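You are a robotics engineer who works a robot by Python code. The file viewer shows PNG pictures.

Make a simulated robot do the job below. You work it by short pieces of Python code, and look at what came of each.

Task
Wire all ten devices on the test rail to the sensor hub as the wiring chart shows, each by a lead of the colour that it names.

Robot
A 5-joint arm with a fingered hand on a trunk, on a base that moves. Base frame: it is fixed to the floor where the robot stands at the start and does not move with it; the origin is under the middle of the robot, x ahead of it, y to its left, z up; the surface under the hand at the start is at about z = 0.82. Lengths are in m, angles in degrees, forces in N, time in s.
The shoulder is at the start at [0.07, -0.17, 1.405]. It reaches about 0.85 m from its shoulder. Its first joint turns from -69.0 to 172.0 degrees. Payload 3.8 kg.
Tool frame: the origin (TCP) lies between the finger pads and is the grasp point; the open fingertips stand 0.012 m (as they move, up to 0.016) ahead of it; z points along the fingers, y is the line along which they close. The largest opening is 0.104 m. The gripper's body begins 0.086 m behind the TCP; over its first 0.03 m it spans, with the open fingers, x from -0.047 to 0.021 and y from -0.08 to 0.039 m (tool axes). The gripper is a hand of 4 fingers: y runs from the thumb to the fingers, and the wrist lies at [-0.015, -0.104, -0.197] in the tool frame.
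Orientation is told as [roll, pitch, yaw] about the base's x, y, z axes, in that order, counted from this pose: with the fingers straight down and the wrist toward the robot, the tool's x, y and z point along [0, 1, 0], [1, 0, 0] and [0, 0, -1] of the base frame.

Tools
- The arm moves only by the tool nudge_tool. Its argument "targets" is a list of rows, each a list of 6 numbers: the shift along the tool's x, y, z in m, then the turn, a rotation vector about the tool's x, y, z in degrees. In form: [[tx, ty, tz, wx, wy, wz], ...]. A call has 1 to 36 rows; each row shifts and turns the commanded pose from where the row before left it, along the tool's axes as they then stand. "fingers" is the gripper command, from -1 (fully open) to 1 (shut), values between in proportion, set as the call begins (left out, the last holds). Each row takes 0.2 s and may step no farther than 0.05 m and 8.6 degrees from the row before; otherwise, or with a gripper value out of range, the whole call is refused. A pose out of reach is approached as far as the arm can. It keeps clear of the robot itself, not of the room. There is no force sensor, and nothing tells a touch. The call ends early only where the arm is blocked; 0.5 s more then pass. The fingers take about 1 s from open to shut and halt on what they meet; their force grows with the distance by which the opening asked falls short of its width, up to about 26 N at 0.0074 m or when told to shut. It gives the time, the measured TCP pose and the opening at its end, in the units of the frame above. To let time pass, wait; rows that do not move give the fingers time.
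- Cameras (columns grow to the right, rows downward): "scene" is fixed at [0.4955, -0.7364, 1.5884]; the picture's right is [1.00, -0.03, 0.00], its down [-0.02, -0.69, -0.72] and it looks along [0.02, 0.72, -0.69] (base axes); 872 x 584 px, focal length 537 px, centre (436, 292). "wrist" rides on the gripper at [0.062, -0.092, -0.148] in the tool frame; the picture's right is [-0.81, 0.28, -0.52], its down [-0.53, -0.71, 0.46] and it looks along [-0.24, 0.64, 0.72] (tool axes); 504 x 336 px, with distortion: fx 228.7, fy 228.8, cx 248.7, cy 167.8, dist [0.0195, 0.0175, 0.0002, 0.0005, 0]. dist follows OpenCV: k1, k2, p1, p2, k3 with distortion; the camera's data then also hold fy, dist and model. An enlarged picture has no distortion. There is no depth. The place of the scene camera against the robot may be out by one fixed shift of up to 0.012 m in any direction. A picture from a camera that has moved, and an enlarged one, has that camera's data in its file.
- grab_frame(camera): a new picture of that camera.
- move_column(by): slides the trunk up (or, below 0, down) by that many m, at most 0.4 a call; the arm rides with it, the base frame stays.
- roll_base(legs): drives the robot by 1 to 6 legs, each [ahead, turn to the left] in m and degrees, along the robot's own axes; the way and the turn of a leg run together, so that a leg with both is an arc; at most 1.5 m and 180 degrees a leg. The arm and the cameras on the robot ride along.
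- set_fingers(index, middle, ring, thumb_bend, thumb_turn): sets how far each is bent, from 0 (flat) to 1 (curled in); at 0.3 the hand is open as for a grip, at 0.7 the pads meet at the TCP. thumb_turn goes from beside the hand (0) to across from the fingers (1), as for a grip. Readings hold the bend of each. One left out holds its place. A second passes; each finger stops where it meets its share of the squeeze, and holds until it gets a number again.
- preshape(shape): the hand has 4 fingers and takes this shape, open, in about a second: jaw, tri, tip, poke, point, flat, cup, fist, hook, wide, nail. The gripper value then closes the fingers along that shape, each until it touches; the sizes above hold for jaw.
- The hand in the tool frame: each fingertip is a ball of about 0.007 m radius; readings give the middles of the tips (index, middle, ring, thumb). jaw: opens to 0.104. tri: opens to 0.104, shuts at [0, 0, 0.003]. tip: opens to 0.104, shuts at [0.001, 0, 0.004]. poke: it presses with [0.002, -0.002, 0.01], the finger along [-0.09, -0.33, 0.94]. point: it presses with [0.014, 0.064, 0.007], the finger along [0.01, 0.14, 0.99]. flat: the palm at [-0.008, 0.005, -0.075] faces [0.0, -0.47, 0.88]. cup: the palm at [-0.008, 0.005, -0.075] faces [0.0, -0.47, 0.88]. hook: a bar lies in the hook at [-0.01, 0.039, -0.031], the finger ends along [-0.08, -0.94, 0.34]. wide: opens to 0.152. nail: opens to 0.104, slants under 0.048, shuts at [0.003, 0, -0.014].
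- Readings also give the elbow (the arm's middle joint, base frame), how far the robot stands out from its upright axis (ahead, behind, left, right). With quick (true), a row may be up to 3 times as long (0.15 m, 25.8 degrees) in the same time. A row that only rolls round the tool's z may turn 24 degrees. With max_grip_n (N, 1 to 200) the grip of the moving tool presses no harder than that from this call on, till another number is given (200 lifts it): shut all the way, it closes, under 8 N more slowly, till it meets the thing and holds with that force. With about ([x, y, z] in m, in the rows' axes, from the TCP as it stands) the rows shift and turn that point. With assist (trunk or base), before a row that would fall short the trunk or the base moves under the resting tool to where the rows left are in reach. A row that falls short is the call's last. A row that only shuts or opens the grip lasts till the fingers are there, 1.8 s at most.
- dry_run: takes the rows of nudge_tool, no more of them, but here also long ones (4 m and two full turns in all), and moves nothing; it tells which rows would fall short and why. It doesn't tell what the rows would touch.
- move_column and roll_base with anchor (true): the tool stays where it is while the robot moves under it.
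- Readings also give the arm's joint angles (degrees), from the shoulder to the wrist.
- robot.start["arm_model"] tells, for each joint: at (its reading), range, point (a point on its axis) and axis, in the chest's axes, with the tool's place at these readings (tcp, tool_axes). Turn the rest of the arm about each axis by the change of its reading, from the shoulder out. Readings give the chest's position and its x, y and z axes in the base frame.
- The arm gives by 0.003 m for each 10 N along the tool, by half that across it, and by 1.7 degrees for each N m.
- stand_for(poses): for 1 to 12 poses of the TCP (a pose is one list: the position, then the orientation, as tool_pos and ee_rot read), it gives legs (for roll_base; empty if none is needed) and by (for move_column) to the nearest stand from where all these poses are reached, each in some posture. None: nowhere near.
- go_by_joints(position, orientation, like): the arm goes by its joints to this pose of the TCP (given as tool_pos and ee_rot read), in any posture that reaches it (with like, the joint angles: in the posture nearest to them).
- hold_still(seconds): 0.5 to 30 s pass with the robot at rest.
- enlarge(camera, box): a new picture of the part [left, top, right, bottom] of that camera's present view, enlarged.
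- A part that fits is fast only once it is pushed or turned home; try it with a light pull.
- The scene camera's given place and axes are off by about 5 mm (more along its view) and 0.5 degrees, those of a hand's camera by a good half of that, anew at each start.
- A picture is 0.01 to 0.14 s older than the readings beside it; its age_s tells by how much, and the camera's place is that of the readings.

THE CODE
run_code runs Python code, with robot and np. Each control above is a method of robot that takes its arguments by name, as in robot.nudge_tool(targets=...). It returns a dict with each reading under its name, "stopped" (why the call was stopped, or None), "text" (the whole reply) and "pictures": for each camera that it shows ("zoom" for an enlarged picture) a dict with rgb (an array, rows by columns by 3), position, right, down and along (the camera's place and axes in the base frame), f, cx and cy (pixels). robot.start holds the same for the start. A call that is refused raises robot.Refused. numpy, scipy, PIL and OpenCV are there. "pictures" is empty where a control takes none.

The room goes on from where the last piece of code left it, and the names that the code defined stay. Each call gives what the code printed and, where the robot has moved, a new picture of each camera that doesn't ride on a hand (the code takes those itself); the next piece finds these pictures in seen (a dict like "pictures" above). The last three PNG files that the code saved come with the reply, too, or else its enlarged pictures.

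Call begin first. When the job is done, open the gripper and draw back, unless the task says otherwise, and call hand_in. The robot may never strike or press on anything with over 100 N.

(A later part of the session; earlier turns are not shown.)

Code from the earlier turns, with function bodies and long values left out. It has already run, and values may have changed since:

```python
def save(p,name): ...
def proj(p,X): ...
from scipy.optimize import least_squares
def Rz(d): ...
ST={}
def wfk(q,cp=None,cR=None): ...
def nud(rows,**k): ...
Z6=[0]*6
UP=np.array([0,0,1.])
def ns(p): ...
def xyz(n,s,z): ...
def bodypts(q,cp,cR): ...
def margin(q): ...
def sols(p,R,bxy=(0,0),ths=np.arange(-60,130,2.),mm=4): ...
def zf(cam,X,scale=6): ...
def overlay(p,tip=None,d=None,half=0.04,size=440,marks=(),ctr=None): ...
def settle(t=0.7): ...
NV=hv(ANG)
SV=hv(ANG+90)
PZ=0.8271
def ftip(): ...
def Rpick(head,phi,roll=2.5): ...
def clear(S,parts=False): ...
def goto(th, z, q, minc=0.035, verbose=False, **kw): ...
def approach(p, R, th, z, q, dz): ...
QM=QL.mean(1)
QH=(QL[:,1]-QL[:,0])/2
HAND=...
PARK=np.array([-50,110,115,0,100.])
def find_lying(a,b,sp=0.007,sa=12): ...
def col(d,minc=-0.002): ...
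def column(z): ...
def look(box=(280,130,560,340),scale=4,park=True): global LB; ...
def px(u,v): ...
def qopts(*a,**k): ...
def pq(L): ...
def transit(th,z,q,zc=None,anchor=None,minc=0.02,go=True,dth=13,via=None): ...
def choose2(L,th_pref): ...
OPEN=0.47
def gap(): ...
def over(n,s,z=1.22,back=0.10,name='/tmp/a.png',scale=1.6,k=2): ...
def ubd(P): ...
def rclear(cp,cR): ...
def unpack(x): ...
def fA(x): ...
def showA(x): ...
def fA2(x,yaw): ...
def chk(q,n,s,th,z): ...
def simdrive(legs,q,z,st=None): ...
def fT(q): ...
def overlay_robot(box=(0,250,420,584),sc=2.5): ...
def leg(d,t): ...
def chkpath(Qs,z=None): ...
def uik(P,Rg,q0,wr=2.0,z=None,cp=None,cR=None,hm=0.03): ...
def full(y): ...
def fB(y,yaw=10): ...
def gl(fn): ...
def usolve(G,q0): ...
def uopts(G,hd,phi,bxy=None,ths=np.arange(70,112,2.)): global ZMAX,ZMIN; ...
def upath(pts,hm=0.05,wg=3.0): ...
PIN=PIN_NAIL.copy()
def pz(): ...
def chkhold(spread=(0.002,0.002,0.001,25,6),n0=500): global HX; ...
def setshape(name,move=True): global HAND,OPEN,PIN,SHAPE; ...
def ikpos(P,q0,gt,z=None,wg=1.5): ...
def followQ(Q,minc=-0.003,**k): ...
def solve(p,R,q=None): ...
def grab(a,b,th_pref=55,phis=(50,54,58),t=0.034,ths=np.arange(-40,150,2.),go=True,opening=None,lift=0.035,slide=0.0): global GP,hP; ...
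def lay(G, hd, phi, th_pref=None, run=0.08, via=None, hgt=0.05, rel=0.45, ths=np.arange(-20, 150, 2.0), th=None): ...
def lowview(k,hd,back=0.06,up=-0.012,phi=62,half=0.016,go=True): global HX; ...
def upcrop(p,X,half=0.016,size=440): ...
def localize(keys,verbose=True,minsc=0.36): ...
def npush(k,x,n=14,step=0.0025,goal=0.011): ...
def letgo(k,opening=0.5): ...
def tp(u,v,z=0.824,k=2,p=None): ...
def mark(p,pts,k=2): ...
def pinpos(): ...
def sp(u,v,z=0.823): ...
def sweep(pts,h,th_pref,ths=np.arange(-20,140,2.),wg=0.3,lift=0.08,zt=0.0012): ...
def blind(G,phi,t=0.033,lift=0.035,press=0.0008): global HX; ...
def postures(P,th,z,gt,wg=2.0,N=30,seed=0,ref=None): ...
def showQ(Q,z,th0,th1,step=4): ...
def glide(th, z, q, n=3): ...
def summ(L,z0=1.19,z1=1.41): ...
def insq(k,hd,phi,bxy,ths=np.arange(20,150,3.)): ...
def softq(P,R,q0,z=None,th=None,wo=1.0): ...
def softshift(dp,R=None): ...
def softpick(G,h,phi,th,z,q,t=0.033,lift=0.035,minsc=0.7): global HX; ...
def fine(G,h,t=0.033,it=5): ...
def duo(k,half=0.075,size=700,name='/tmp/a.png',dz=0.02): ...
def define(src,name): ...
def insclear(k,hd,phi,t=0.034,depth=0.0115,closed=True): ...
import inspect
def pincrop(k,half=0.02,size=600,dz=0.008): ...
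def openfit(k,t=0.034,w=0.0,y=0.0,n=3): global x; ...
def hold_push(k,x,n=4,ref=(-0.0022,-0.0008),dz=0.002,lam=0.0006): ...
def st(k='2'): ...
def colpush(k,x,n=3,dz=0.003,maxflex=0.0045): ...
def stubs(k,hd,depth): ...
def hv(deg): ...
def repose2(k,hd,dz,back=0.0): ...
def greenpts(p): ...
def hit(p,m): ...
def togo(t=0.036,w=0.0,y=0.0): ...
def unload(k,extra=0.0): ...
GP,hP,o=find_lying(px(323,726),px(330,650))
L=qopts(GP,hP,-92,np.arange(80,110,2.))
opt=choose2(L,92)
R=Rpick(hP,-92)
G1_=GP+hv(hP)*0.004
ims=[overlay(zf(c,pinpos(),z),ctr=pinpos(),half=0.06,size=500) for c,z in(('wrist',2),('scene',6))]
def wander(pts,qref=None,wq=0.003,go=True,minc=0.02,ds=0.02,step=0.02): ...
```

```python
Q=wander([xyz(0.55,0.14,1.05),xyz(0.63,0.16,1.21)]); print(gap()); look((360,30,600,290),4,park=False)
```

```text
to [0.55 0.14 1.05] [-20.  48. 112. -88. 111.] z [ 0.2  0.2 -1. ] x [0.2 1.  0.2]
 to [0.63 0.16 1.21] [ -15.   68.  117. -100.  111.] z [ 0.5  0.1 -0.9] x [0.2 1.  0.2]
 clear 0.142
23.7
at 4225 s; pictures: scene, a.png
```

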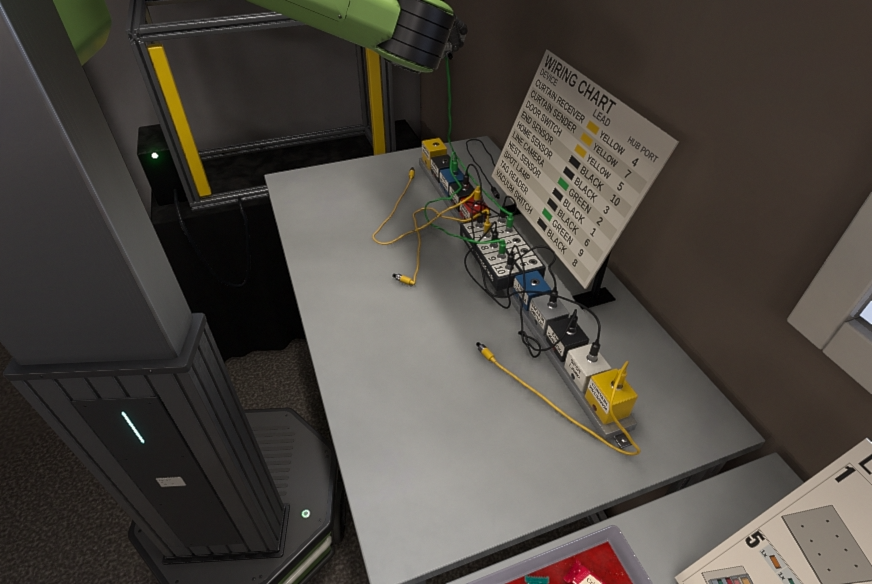

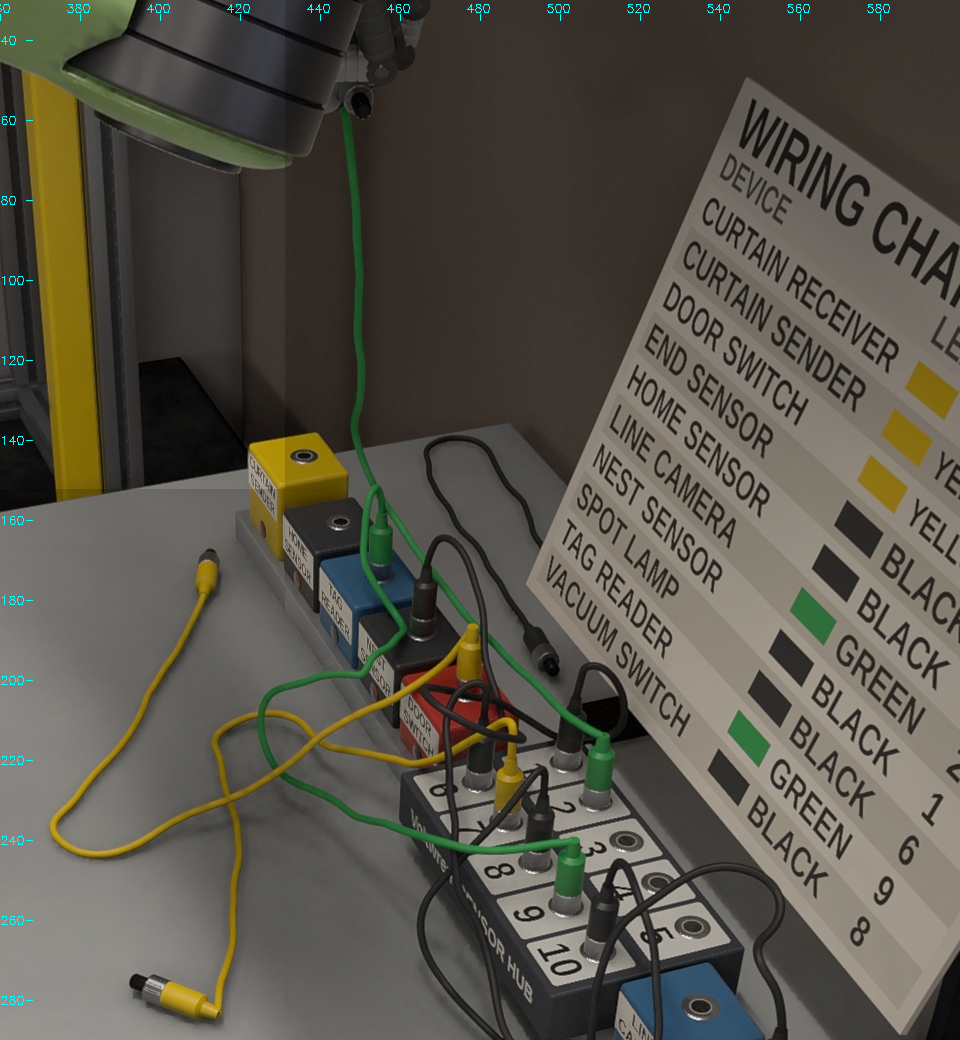

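```python
Q=wander([xyz(0.71,0.12,1.22),xyz(0.71,0.04,1.27)]); print(gap()); look((400,10,640,290),4,park=False)
```

```text
to [0.71 0.12 1.22] [-15.  72. 103. -96. 112.] z [ 0.6 -0.  -0.8] x [0.3 0.9 0.1]
 to [0.713 0.042 1.268] [ -38.   91.  105. -108.   83.] z [ 0.6 -0.7 -0.4] x [ 0.2  0.7 -0.7]
 clear 0.133
23.7
at 4231 s; pictures: scene, a.png
```

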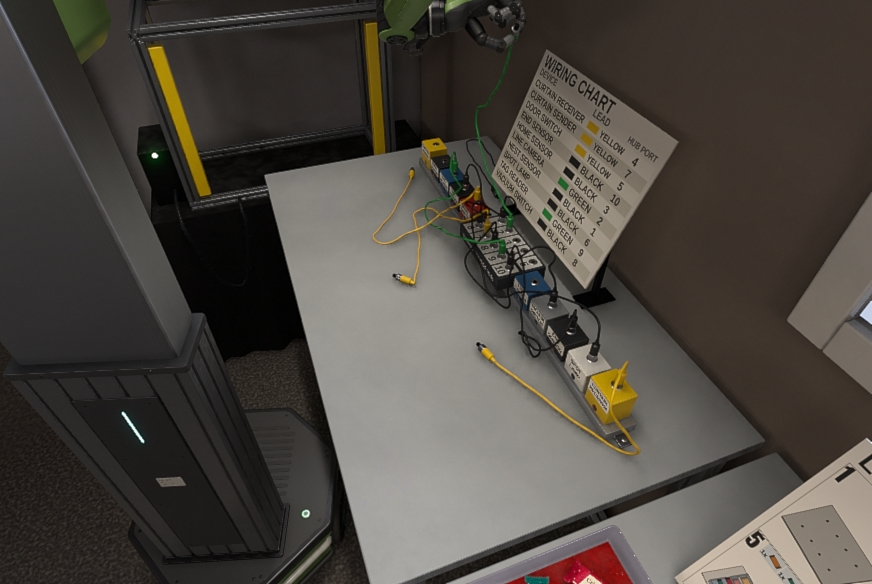

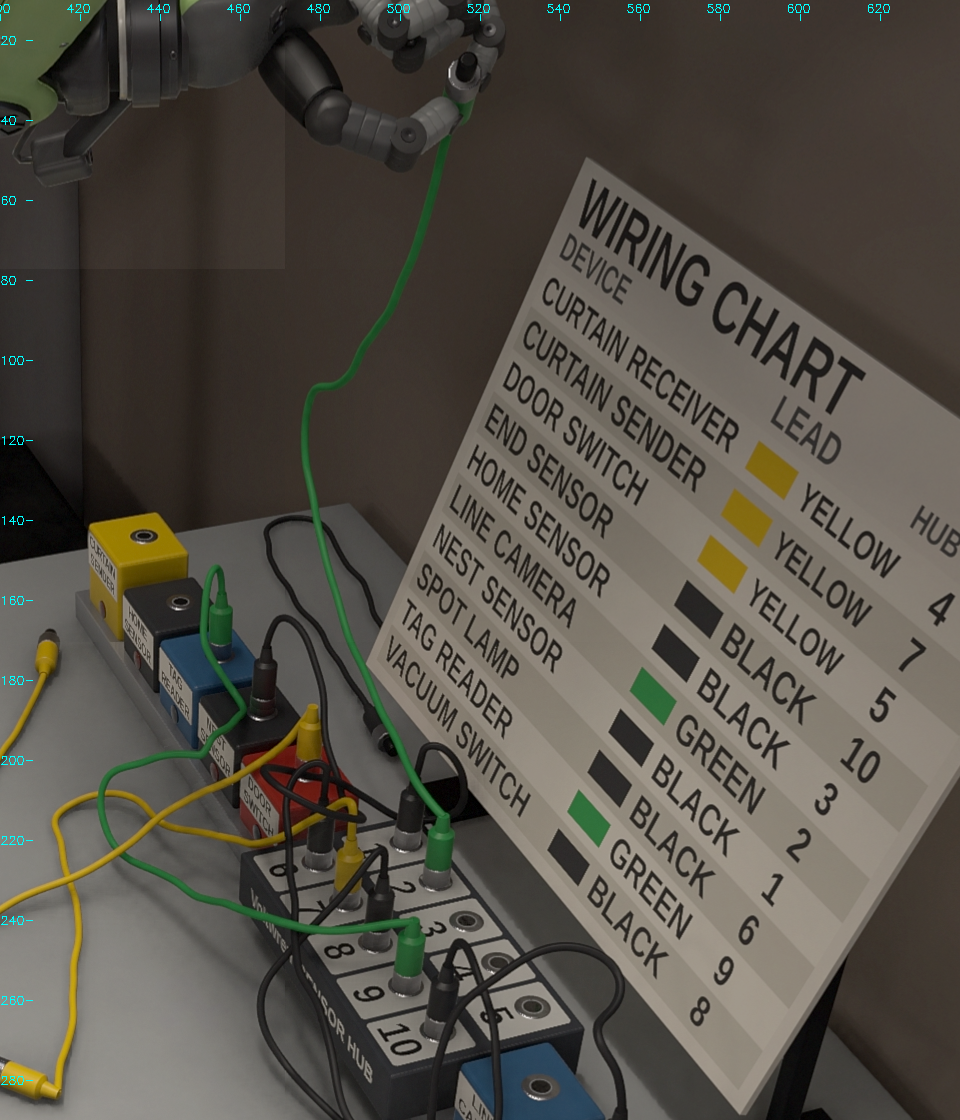

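```python
G_=xyz(0.42,-0.11,PZ); ths_=np.arange(-40,150,6.)
for phi_ in (-92,-105,56):
    out=[]
    for h_ in range(-180,180,15):
        L=[l for l in qopts(G_,h_,phi_,ths_) if l[1]<1.43 and l[3]>0.6]
        if L: b_=max(L,key=lambda l:margin(l[2])); out.append('%d(th%d m%d)'%(h_,b_[0],margin(b_[2])))
    print(phi_,' '.join(out))
```

```text
-92 -150(th74 m12) -135(th80 m21) -120(th86 m23) -105(th80 m17) -90(th74 m10) -75(th50 m7) -60(th56 m35) -45(th62 m12) -30(th74 m16) -15(th50 m12) 0(th50 m11) 15(th50 m11) 30(th50 m10) 45(th50 m8) 60(th50 m6)
-105 -165(th80 m6) -150(th80 m11) -135(th80 m14) -120(th80 m9) -75(th56 m25) -60(th62 m17) -45(th74 m19) -30(th80 m13) -15(th50 m12) 0(th50 m11) 15(th50 m10) 30(th134 m4)
56 -180(th116 m8) -165(th56 m6) 0(th92 m11) 15(th104 m15) 30(th92 m5) 75(th8 m4) 105(th56 m25) 120(th68 m22) 135(th74 m15) 150(th50 m14) 165(th50 m14)
at 4231 s; pictures: none, as the robot has not moved
```

```python
for n_,s_ in ((0.50,-0.11),(0.52,-0.02),(0.36,-0.12),(0.36,0.03)):
    G_=xyz(n_,s_,PZ)
    for phi_,hs in ((-88,range(0,100,15)),(56,range(0,135,15))):
        out=[]
        for h_ in hs:
            L=[l for l in qopts(G_,h_,phi_,np.arange(-20,140,6.)) if l[1]<1.43 and l[3]>0.6]
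            if L: b_=max(L,key=lambda l:margin(l[2])); out.append('%d(th%d m%d)'%(h_,b_[0],margin(b_[2])))
        print(n_,s_,phi_,' '.join(out))
```

```text
0.5 -0.11 -88 0(th52 m14) 15(th52 m13) 30(th52 m13) 45(th58 m5)
0.5 -0.11 56 30(th106 m11) 45(th70 m7) 60(th64 m5) 75(th58 m7) 105(th64 m30) 120(th70 m23)
0.52 -0.02 -88 0(th64 m13) 15(th64 m13) 30(th64 m12) 45(th64 m11)
0.52 -0.02 56 45(th112 m10) 60(th76 m10) 90(th52 m37) 105(th64 m17) 120(th76 m27)
0.36 -0.12 -88 0(th52 m7) 15(th46 m9) 30(th46 m9) 45(th46 m8) 60(th46 m7) 75(th46 m5)
0.36 -0.12 56 15(th118 m11) 105(th52 m21) 120(th64 m18)
0.36 0.03 -88 0(th94 m15) 15(th100 m9) 30(th70 m9) 45(th70 m8) 60(th70 m7) 75(th70 m6) 90(th70 m4)
0.36 0.03 56 30(th124 m11)
at 4231 s; pictures: none, as the robot has not moved
```

```python
G_=xyz(0.42,0.25,PZ)
for phi_,hs in ((-90,(45,60,75,90)),(56,(45,60,75,90,105,120))):
    out=[]
    for h_ in hs:
        L=[l for l in qopts(G_,h_,phi_,np.arange(60,150,6.)) if l[1]<1.43 and l[3]>0.6]
        if L: b_=max(L,key=lambda l:margin(l[2])); out.append('%d(th%d m%d %s)'%(h_,b_[0],margin(b_[2]),np.round(b_[2])))
    print(phi_,' '.join(out))
Q=wander([xyz(0.60,0.02,1.24),xyz(0.47,0.06,1.12)],qref=np.array([-20,48,112,-88,111.]),wq=0.01); print(gap()); look((330,40,600,290),4,park=False)
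```

```text
-90 45(th96 m12 [-54. 110. 107.   5.  78.]) 60(th96 m11 [-55. 114. 102.  18.  69.]) 75(th96 m9 [-56. 119.  98.  29.  60.]) 90(th96 m7 [-58. 124.  94.  39.  50.])
56 75(th144 m10 [ -55.   42.   97.  -77. -161.]) 90(th108 m9 [-34.  58. 134. -98. 156.]) 120(th78 m33 [ -8.  12. 110. -56.  67.])
 to [0.604 0.025 1.233] [ -52.   91.  126. -109.   -5.] z [ 0.9 -0.4  0.3] x [-0.2 -0.8 -0.6]
 to [0.471 0.06  1.119] [ -33.   57.  136. -106.   54.] z [ 0.3 -0.5 -0.8] x [-0.5  0.6 -0.6]
 clear 0.162
23.7
at 4241 s; pictures: scene, a.png
```

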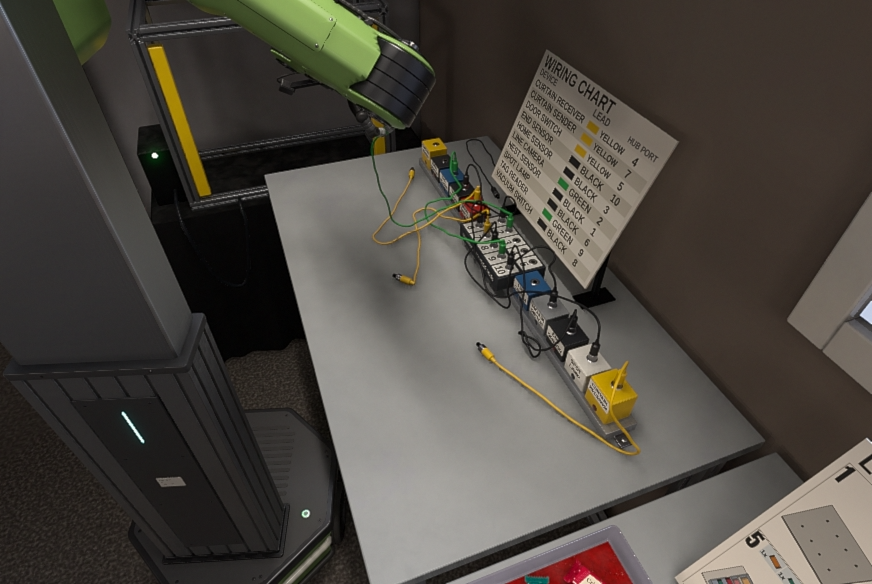

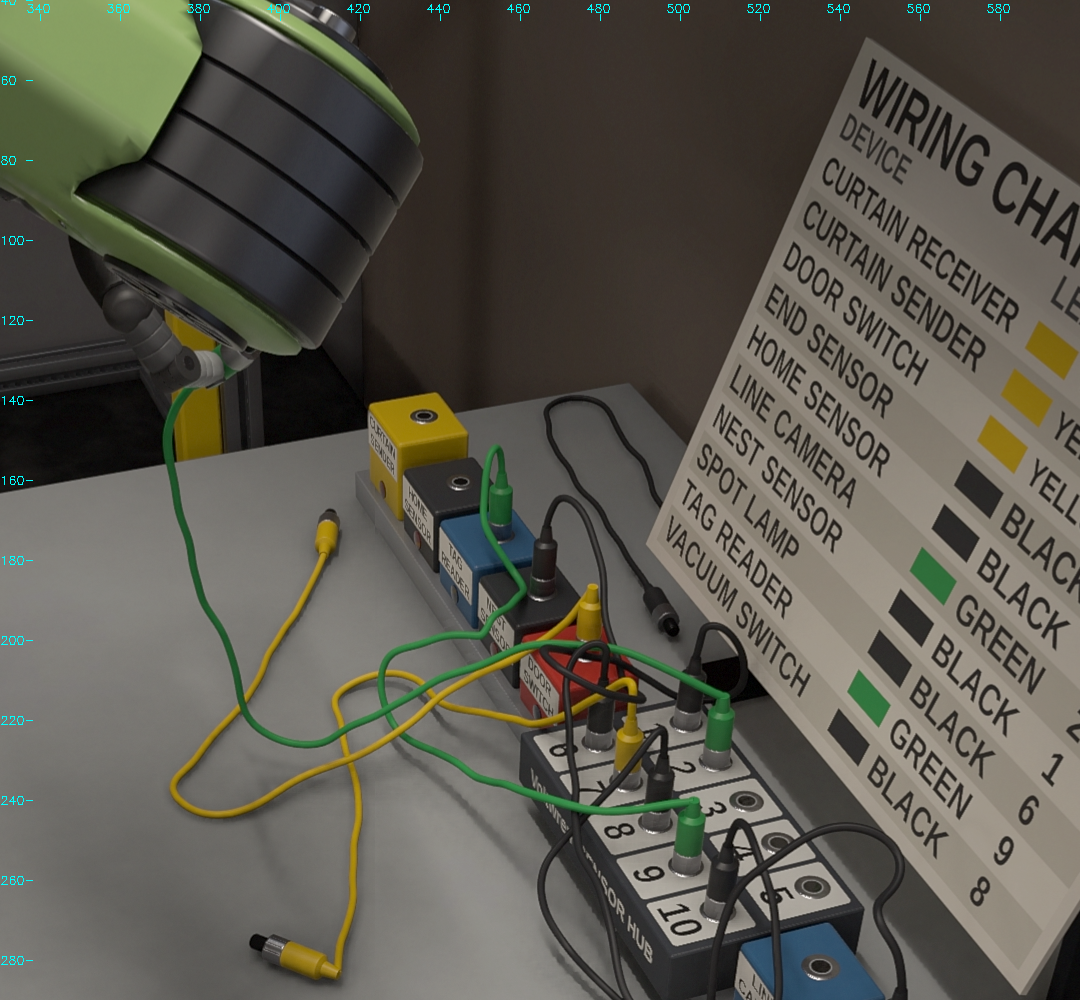

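```python
for h_ in (105,100,95,90):
    L=[l for l in qopts(G_,h_,-90,np.arange(80,120,2.)) if l[1]<1.43]; print(h_,[(l[0],round(margin(l[2]),1),round(l[1],2)) for l in L])
    if L and max(margin(l[2]) for l in L)>4.5: break
lay(G_,h_,-90,th_pref=96,run=0.05,hgt=0.08,ths=np.arange(80,120,2.)); look((290,130,650,400),4)
```

```text
105 [(np.float64(96.0), np.float64(4.3), np.float64(1.18))]
100 [(np.float64(96.0), np.float64(5.6), np.float64(1.18))]
  th 96 z 1.177 [-60. 128.  91.  45.  43.] m 5 g 1.6
 transit: zc 1.272 turns 1 clear 0.075 far 0.00 n 0.40..0.48 s 0.05..0.24 z 0.90..0.91
 gap 24.3
at 4273 s; pictures: scene, a.png
```

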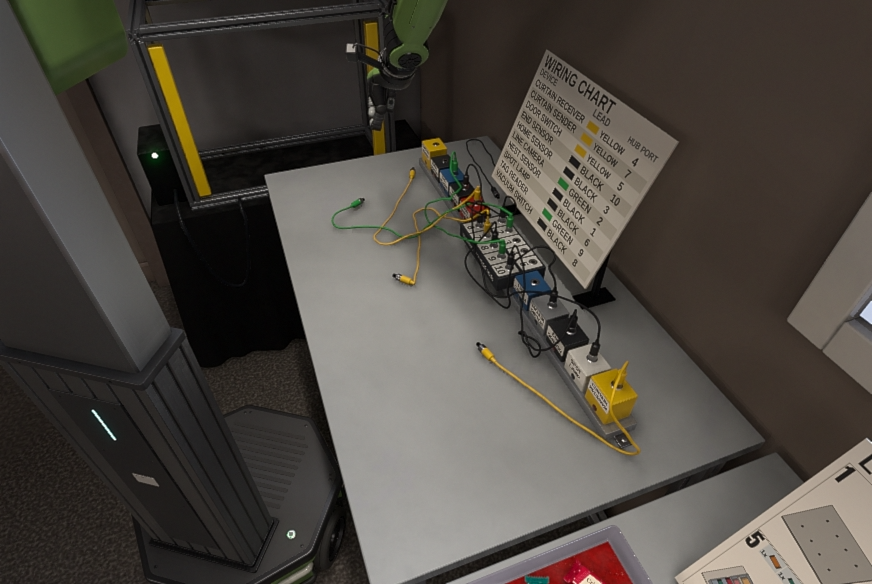

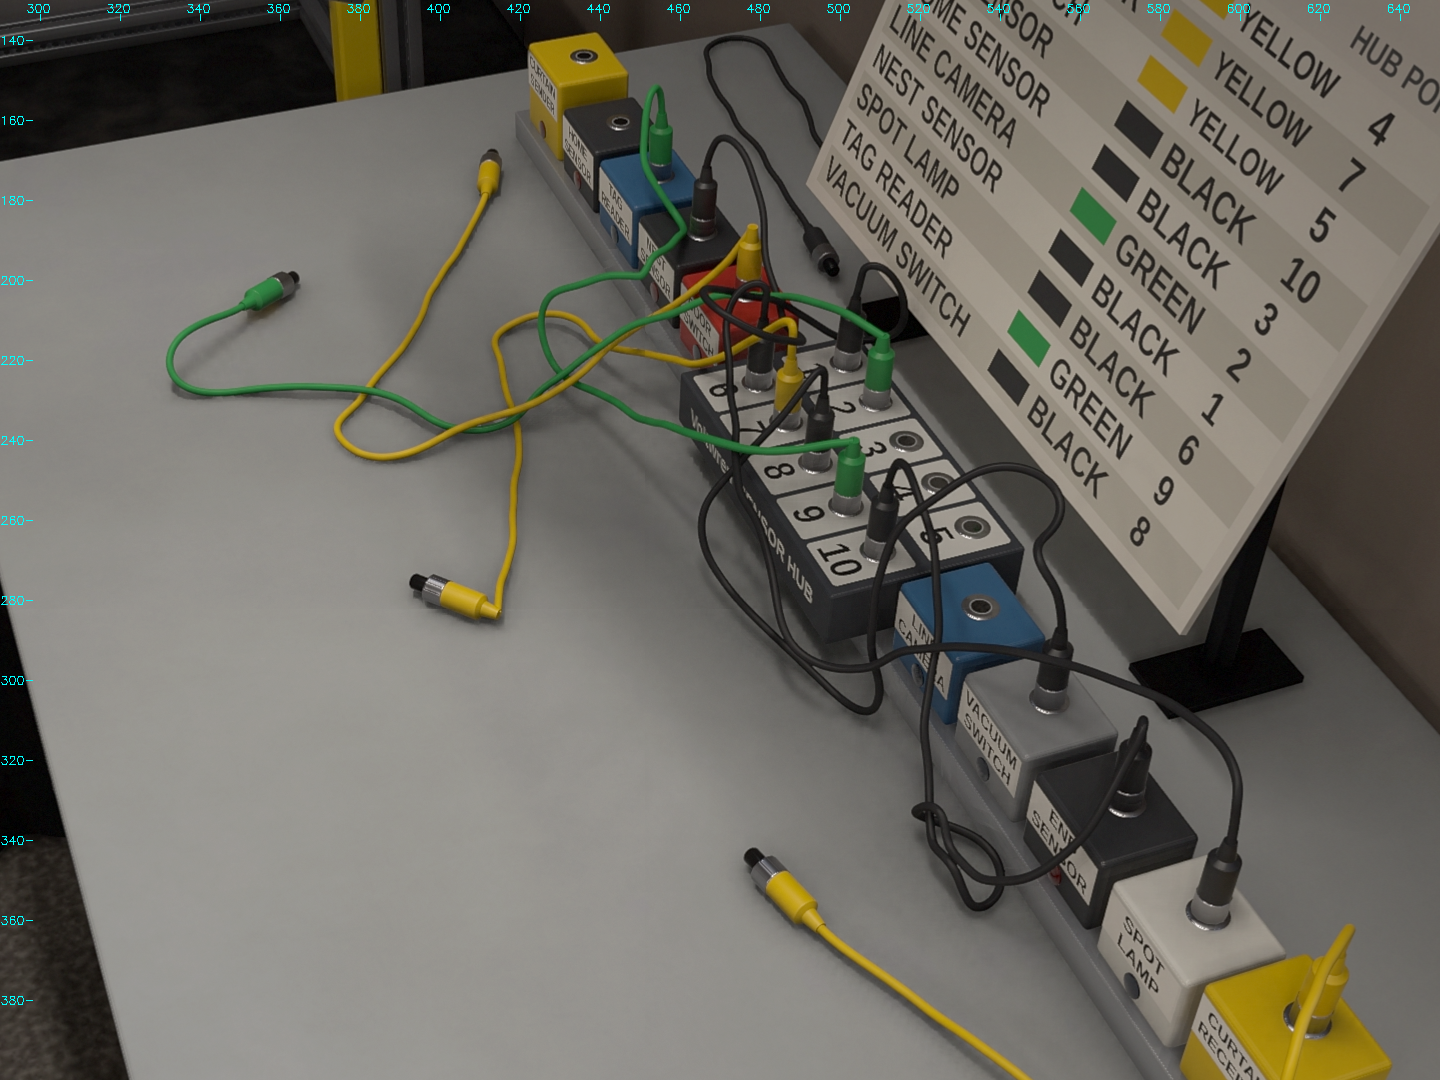

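```python
GP,hP,o=find_lying(px(832,272),px(812,225)); 
for phi_ in (90,-75,-90,-100,-110,-120):
    L=qopts(GP,hP,phi_,np.arange(20,150,4.)); print(phi_,[(int(l[0]),round(l[1],2),round(margin(l[2])),round(l[3],1)) for l in L][::2])
p=over(0.76,0.26,z=1.2,back=0.12,scale=1.3)
```

```text
plug [0.784  0.201  0.8271] head -77.6 [1.76]
90 []
-75 []
-90 []
-100 []
-110 []
-120 []
look (np.float64(0.43402877702219733), array([-62.    , 143.    ,  92.0222,  13.5392, -58.5832]), np.float64(0.20182235716526473)) tool [ 0.565 -0.35   1.131] cam [ 0.531 -0.44   1.289]
at 4281 s; pictures: scene, a.png
```

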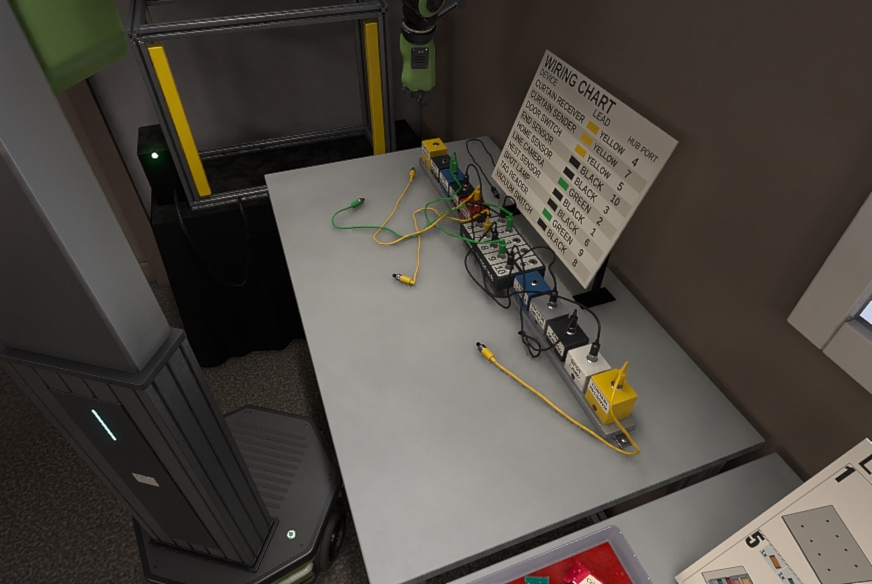

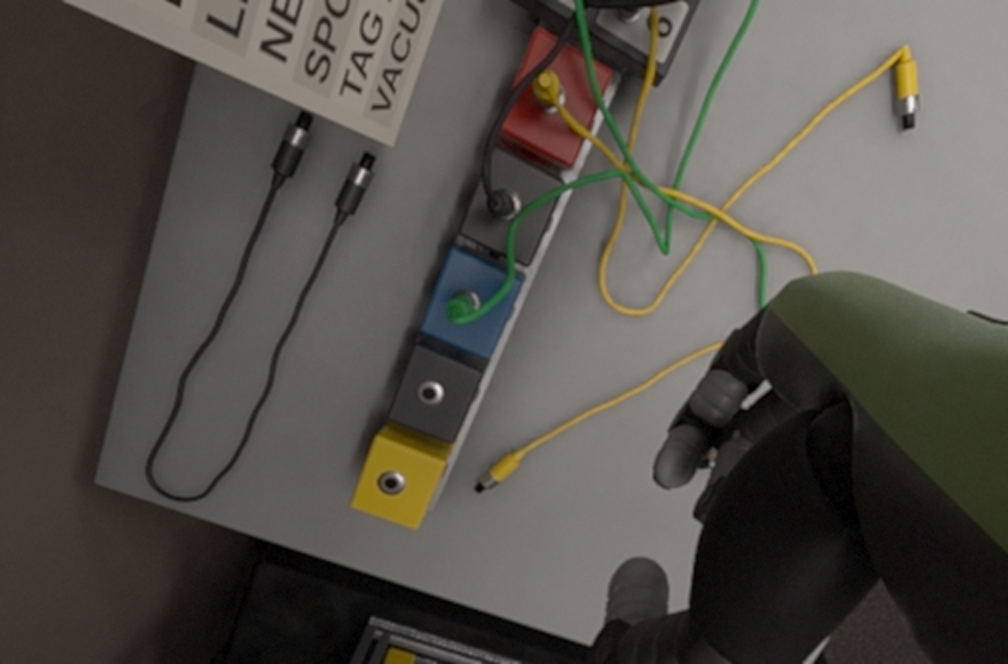

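```python
for phi_ in (60,75,90,105,-60,-75,-90,-105,-120):
    out=[]
    for ro in (2.5,-10,12):
        R=Rpick(hP,phi_,ro); S=np.c_[GP-0.004*hv(hP)-R@PIN+HAND[:,:3]@R.T,HAND[:,3]]; c=clear(S); c[:2]=1; out.append('%d(%d) n=%d'%(c.min()*1000,c.argmin(),len(sols(GP-R@PIN,R,ST['cp'][:2],ths=np.arange(0,150,6.)))))
    print(phi_,out)
```

```text
60 ['-20(19) n=0', '-51(19) n=0', '2(2) n=0']
75 ['-15(19) n=0', '-50(19) n=0', '3(2) n=0']
90 ['-9(19) n=0', '-47(19) n=0', '3(2) n=0']
105 ['-4(19) n=0', '-42(19) n=0', '-9(19) n=0']
-60 ['6(18) n=0', '-15(18) n=1', '1(2) n=0']
-75 ['8(2) n=1', '-17(17) n=2', '3(2) n=0']
-90 ['0(16) n=1', '-9(17) n=3', '3(17) n=0']
-105 ['-25(16) n=0', '-26(17) n=4', '-15(16) n=0']
-120 ['-28(16) n=1', '-32(16) n=4', '-16(16) n=0']
at 4281 s; pictures: none, as the robot has not moved
```

```python
GK=GP-0.002*hv(hP); res=[]
for phi_ in (-70,-75,-80,-85):
  for dh in (-6,0,6):
    R=Rpick(hP+dh,phi_,2.5)
    for th,z,q,g in sols(GK-R@PIN,R,ST['cp'][:2],ths=np.arange(0,150,2.)):
        c=clear(bodypts(q,np.r_[ST['cp'][:2],z],Rz(th))); c[:2]=1
        res.append((phi_,dh,th,round(z,3),np.round(q),round(margin(q)),round(g,1),round(c.min()*1000),c.argmin(),round(c[17:].min()*1000)))
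for r_ in res: print(*r_)
```

```text
-70 0 102.0 1.177 [ 42.  55.  26. -72.  42.] 24 1.9 8 2 14
-70 0 104.0 1.194 [ 43.  56.  20. -67.  43.] 18 3.8 8 2 14
-70 6 98.0 1.175 [ 41.  52.  34. -73.  37.] 32 1.2 8 2 10
-70 6 100.0 1.203 [ 41.  53.  26. -67.  39.] 24 2.3 8 2 10
-70 6 102.0 1.218 [ 42.  54.  20. -62.  39.] 18 4.5 8 2 10
-75 -6 100.0 1.171 [ 44.  54.  28. -75.  48.] 26 1.6 9 2 16
-75 -6 102.0 1.192 [ 45.  55.  21. -69.  49.] 19 3.8 9 2 16
-75 0 98.0 1.197 [ 43.  51.  27. -69.  44.] 25 2.0 9 2 13
-75 0 100.0 1.215 [ 44.  52.  20. -64.  45.] 18 3.5 9 2 13
-75 6 94.0 1.188 [ 43.  48.  34. -70.  38.] 32 1.2 9 2 11
-75 6 96.0 1.217 [ 43.  49.  27. -64.  40.] 25 2.4 9 2 11
-75 6 98.0 1.232 [ 44.  50.  20. -58.  40.] 18 4.8 8 2 11
-80 -6 96.0 1.194 [ 45.  50.  29. -70.  51.] 27 1.6 9 2 14
-80 -6 98.0 1.215 [ 45.  51.  21. -65.  52.] 19 3.1 9 2 14
-80 0 92.0 1.179 [ 45.  47.  36. -72.  44.] 34 0.9 9 2 13
-80 0 94.0 1.213 [ 45.  47.  28. -65.  46.] 26 2.0 9 2 13
-80 0 96.0 1.231 [ 45.  48.  21. -60.  47.] 19 5.0 9 2 13
-80 6 90.0 1.202 [ 45.  44.  33. -66.  39.] 31 1.3 9 2 13
-80 6 92.0 1.229 [ 45.  45.  26. -60.  40.] 24 2.4 9 2 13
-80 6 94.0 1.245 [ 46.  46.  19. -54.  41.] 17 4.4 9 2 13
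-85 -6 92.0 1.21 [ 45.  45.  30. -67.  53.] 28 1.8 8 16 14
-85 -6 94.0 1.232 [ 46.  46.  22. -61.  54.] 20 3.6 8 16 14
-85 -6 96.0 1.243 [ 47.  48.  16. -56.  54.] 14 8.8 8 16 14
-85 0 88.0 1.194 [ 46.  42.  35. -68.  46.] 33 1.0 7 16 15
-85 0 90.0 1.226 [ 46.  43.  27. -61.  47.] 25 2.3 7 16 15
-85 0 92.0 1.244 [ 47.  44.  20. -55.  48.] 18 3.9 7 16 15
-85 6 84.0 1.172 [ 49.  39.  39. -70.  38.] 37 0.7 6 16 17
-85 6 86.0 1.216 [ 48.  40.  31. -61.  40.] 29 1.6 6 16 17
-85 6 88.0 1.24 [ 48.  41.  23. -55.  41.] 21 3.7 6 16 17
-85 6 90.0 1.253 [ 50.  42.  16. -49.  41.] 14 7.0 6 16 17
at 4281 s; pictures: none, as the robot has not moved
```

```python
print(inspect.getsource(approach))
R=Rpick(hP,-80,2.5); th,z,q,g=sols(GK-R@PIN,R,ST['cp'][:2],ths=[94.])[0]
nud([Z6],fingers=OPEN); goto(th,z+0.2,q); settle(0.5); print(np.round(ns(pinpos()-GK)*1000,1))
q,z=solve(GK-R@PIN,R,q); followQ([q]); column(z+0.06); settle(0.5); print(np.round(ns(pinpos()-GK)*1000,1))
ims=[overlay(zf(c,GP+UP*0.03,z_),ctr=GP+UP*0.03,half=0.12,size=750,marks=[GK]) for c,z_ in(('wrist',1.2),('scene',4))]; save(np.hstack(ims),'/tmp/a.png')
```

```text
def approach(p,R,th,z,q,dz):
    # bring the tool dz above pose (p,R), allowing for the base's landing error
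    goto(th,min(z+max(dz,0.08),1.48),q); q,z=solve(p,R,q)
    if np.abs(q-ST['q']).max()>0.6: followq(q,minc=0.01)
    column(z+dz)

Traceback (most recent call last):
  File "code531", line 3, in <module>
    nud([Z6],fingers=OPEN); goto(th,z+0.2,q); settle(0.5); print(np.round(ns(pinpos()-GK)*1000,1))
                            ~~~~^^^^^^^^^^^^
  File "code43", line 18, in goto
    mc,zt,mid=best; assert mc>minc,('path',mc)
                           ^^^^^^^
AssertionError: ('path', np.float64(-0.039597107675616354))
at 4281 s; pictures: scene
```

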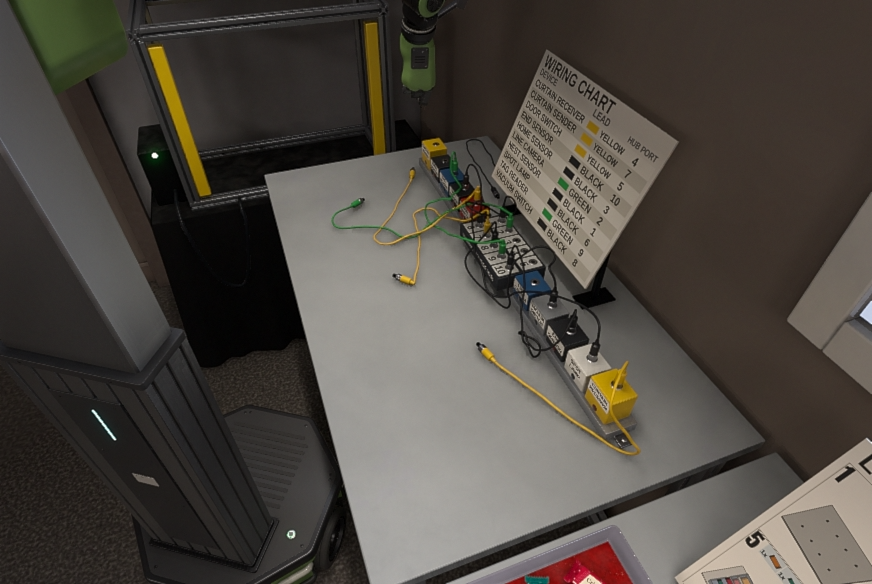

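```python
print(ST['q'],ST['th'],PARK)
cp_=np.r_[ST['cp'][:2],1.46]
qm=q.copy()
def f_(x):
    p,R1=wfk(x,cp_,Rz(th)); return np.r_[(p-xyz(0.60,0.27,1.10))*100,(x-q)*0.03]
qm=least_squares(f_,q,method='lm').x; print(np.round(qm))
for a_,b_ in ((PARK,qm),(qm,q)):
    print([round(clear(bodypts(np.array(a_)+(b_-np.array(a_))*t,cp_,Rz(th))).min(),3) for t in np.linspace(0,1,9)])
print([round(clear(bodypts(q,np.r_[cp_[:2],zz],Rz(th)))[2:].min(),3) for zz in np.linspace(z,1.46,9)])
```

```text
[-61.9 142.7  91.9  13.7 -58.8] 75.14387221754679 [-50. 110. 115.   0. 100.]
[  61.   36.   20. -102.   41.]
[np.float64(0.282), np.float64(0.273), np.float64(0.193), np.float64(0.084), np.float64(0.022), np.float64(0.007), np.float64(-0.01), np.float64(0.058), np.float64(0.169)]
[np.float64(0.169), np.float64(0.154), np.float64(0.134), np.float64(0.113), np.float64(0.093), np.float64(0.073), np.float64(0.055), np.float64(0.038), np.float64(0.023)]
[np.float64(0.009), np.float64(0.015), np.float64(0.016), np.float64(0.011), np.float64(0.008), np.float64(0.007), np.float64(0.01), np.float64(0.015), np.float64(0.023)]
at 4281 s; pictures: none, as the robot has not moved
```

```python
qa,e=softq(GK+SV*0.045,R,q,z,th); print(np.round(qa),np.round(e,1))
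for q_ in (q,qa):
    print([(round(clear(bodypts(q_,np.r_[cp_[:2],zz],Rz(th)))[2:].min(),3),int(clear(bodypts(q_,np.r_[cp_[:2],zz],Rz(th)))[2:].argmin()+2)) for zz in np.linspace(z+0.02,1.46,7)])
goto(94,1.48,PARK); transit(94,1.48,qa,zc=1.48,go=False,via=xyz(0.55,0.25,0),minc=-1)
```

```text
[ 49.  45.  22. -57.  46.] [6.5 0.4 3.5]
[(np.float64(0.015), 16), (np.float64(0.016), 16), (np.float64(0.01), 14), (np.float64(0.007), 14), (np.float64(0.008), 14), (np.float64(0.014), 14), (np.float64(0.023), 14)]
[(np.float64(0.025), 17), (np.float64(0.036), 6), (np.float64(0.047), 14), (np.float64(0.046), 14), (np.float64(0.046), 14), (np.float64(0.049), 14), (np.float64(0.054), 14)]
 transit: zc 1.480 turns 0 clear 0.056 far 0.00 n 0.38..0.78 s 0.24..0.27 z 1.08..1.12
at 4291 s; pictures: scene
```

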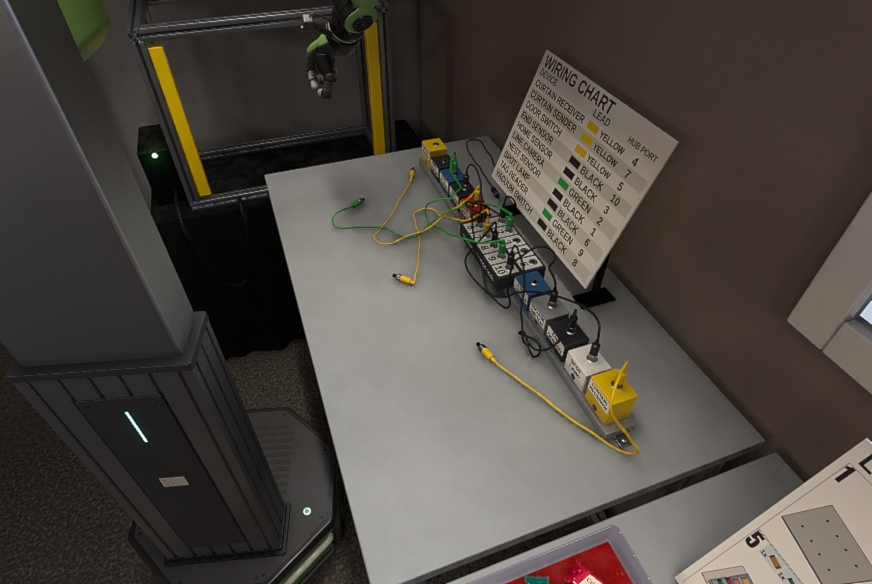

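```python
q,z=solve(GK-R@PIN,R,q); qa,e=softq(GK+SV*0.04,R,q,z,ST['th']); print(np.round(q),round(z,3),np.round(qa))
transit(ST['th'],1.48,qa,zc=1.48,via=xyz(0.55,0.25,0)); column(z+0.07); settle(0.5); print(np.round(ns(pinpos()-GK)*1000,1))
def two(X,half=0.12,zw=1.2,zs=4,size=750,marks=(),name='/tmp/a.png'):
    ims=[overlay(zf(c,X,z_),ctr=X,half=half,size=size,marks=list(marks)) for c,z_ in(('wrist',zw),('scene',zs))]; save(np.hstack(ims),name)
two(GP+UP*0.06,half=0.15,zw=1.0,zs=3.5,marks=[GK])
```

```text
[ 45.  47.  28. -65.  46.] 1.209 [ 49.  45.  23. -58.  45.]
 transit: zc 1.480 turns 0 clear 0.054 far 0.00 n 0.38..0.78 s 0.24..0.27 z 1.08..1.12
[-0.8 39.7 69.1]
at 4301 s; pictures: scene, a.png
```

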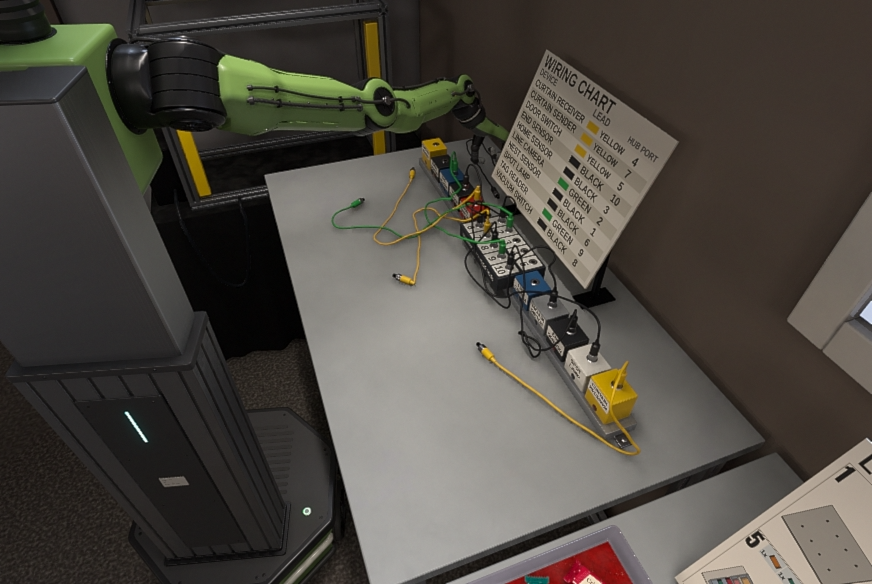

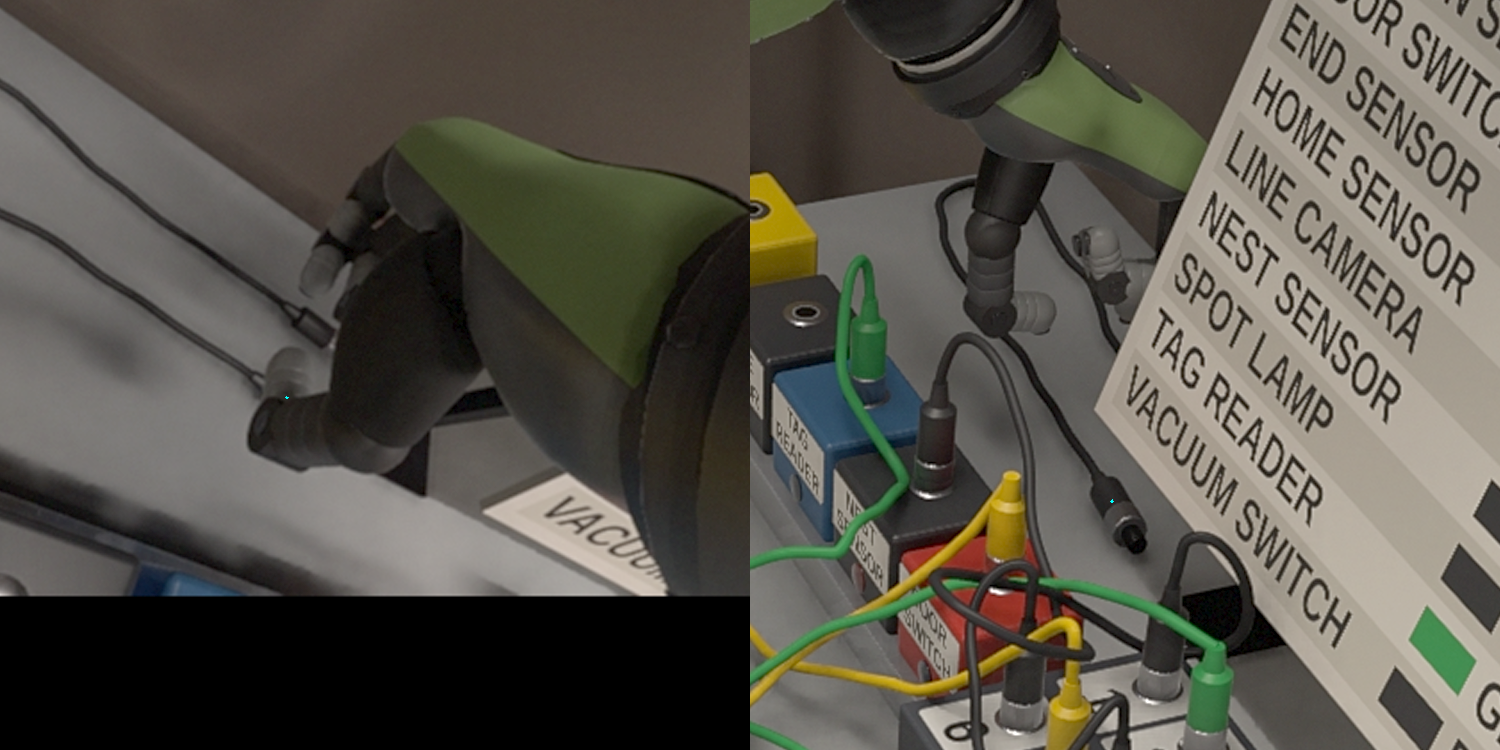

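```python
nud([Z6]*2,fingers=0.55); col(PZ+0.021-pinpos()[2]); settle(0.5)
for i in range(3): softshift((GK-pinpos())*[1,1,0]/(3-i),R); settle(0.5)
print(np.round(ns(pinpos()-GK)*1000,1),gap(),np.round(clear(bodypts(ST['q'],ST['cp'],ST['cR'])),3)[:22])
two(GP+UP*0.015,half=0.07,zw=1.8,zs=6,marks=[GK])
```

```text
[-1.3 -0.1 20.1] 37.7 [0.02  0.022 0.03  0.048 0.065 0.03  0.028 0.026 0.034 0.044 0.046 0.04  0.034 0.024 0.027 0.049 0.016 0.027 0.065 0.057 0.347 0.305]
at 4307 s; pictures: scene, a.png
```

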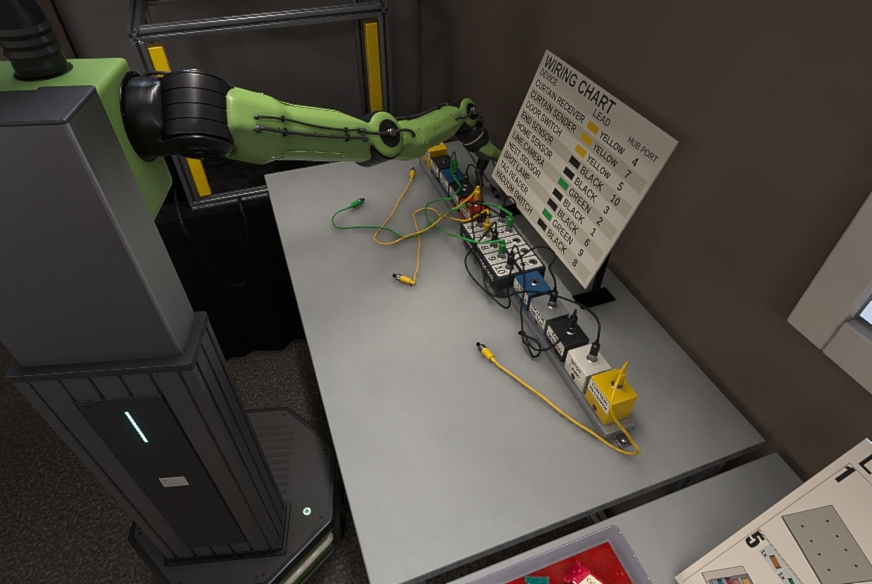

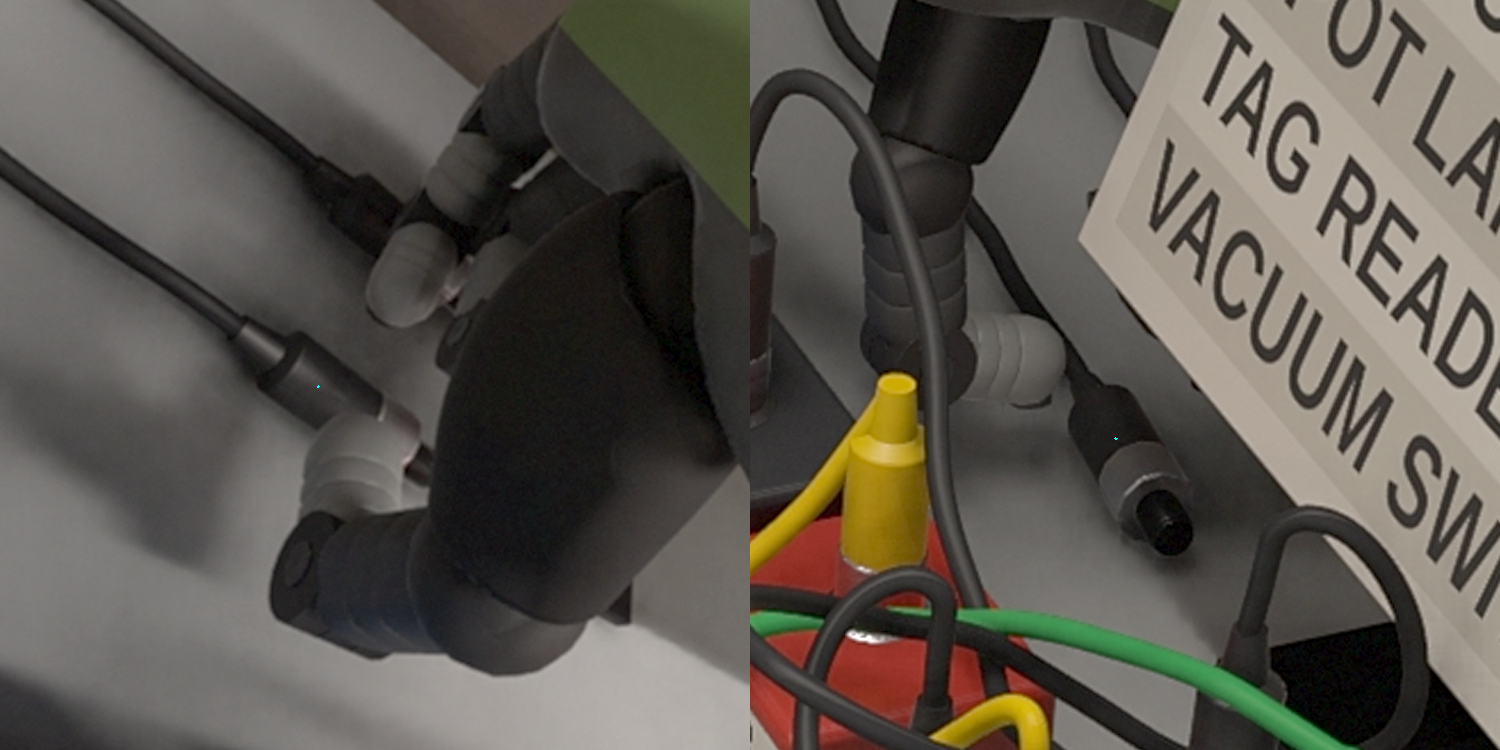

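```python
pw=zf('wrist',GP+UP*0.015,1.8)
def onplane(p,X,half,size,uv,z=PZ):
    u0,v0=proj(p,X); d=(X-np.array(p['position']))@np.array(p['along']); sc=half*p['f']/d/(size/2)
    u,v=u0+(uv[0]-size/2)*sc,v0+(uv[1]-size/2)*sc; r=np.array(p['along'])+np.array(p['right'])*(u-p['cx'])/p['f']+np.array(p['down'])*(v-p['cy'])/p['f']; o=np.array(p['position']); return o+r*(z-o[2])/r[2]
for uv in ((318,386),(325,380),(372,212)): print(np.round(ns(onplane(pw,GP+UP*0.015,0.07,750,uv)),4))
print(np.round(ns(GK),4)); S=bodypts(ST['q'],ST['cp'],ST['cR']); print(np.round(np.c_[ns(S[:4,:3]),S[:4,3]],4))
```

```text
[0.7842 0.2029 0.8271]
[0.7862 0.2017 0.8271]
[0.8293 0.2009 0.8271]
[0.7842 0.2029 0.8271]
[[0.801  0.2022 0.8475 0.007 ]
 [0.7651 0.2052 0.8492 0.007 ]
 [0.8147 0.2028 0.8595 0.0095]
 [0.8218 0.2054 0.8789 0.011 ]]
at 4307 s; pictures: 8685_zoom.png
```

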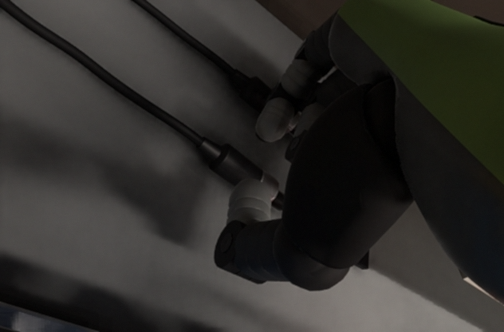

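```python
nud([Z6]*2,fingers=0.58); softshift(NV*0.002,R); settle(0.5); col(PZ+0.005-pinpos()[2]); settle(0.5); print(np.round(ns(pinpos()-GK)*1000,1)); col(PZ-0.0008-pinpos()[2])
nud([Z6],fingers=1,max_grip_n=5); col(0.008); col(0.012); nud([Z6],fingers=1,max_grip_n=10); settle(0.5); HX=np.array([0.035,0.001,0,-80,0.]); print(gap(),ftip())
two(pinpos(),half=0.07,zw=1.8,zs=6)
```

```text
[-0.3  0.7  5.2]
26.0 [  3.8  12.5 -14.1   3.4 -13.5 -14.9]
at 4316 s; pictures: scene, a.png
```

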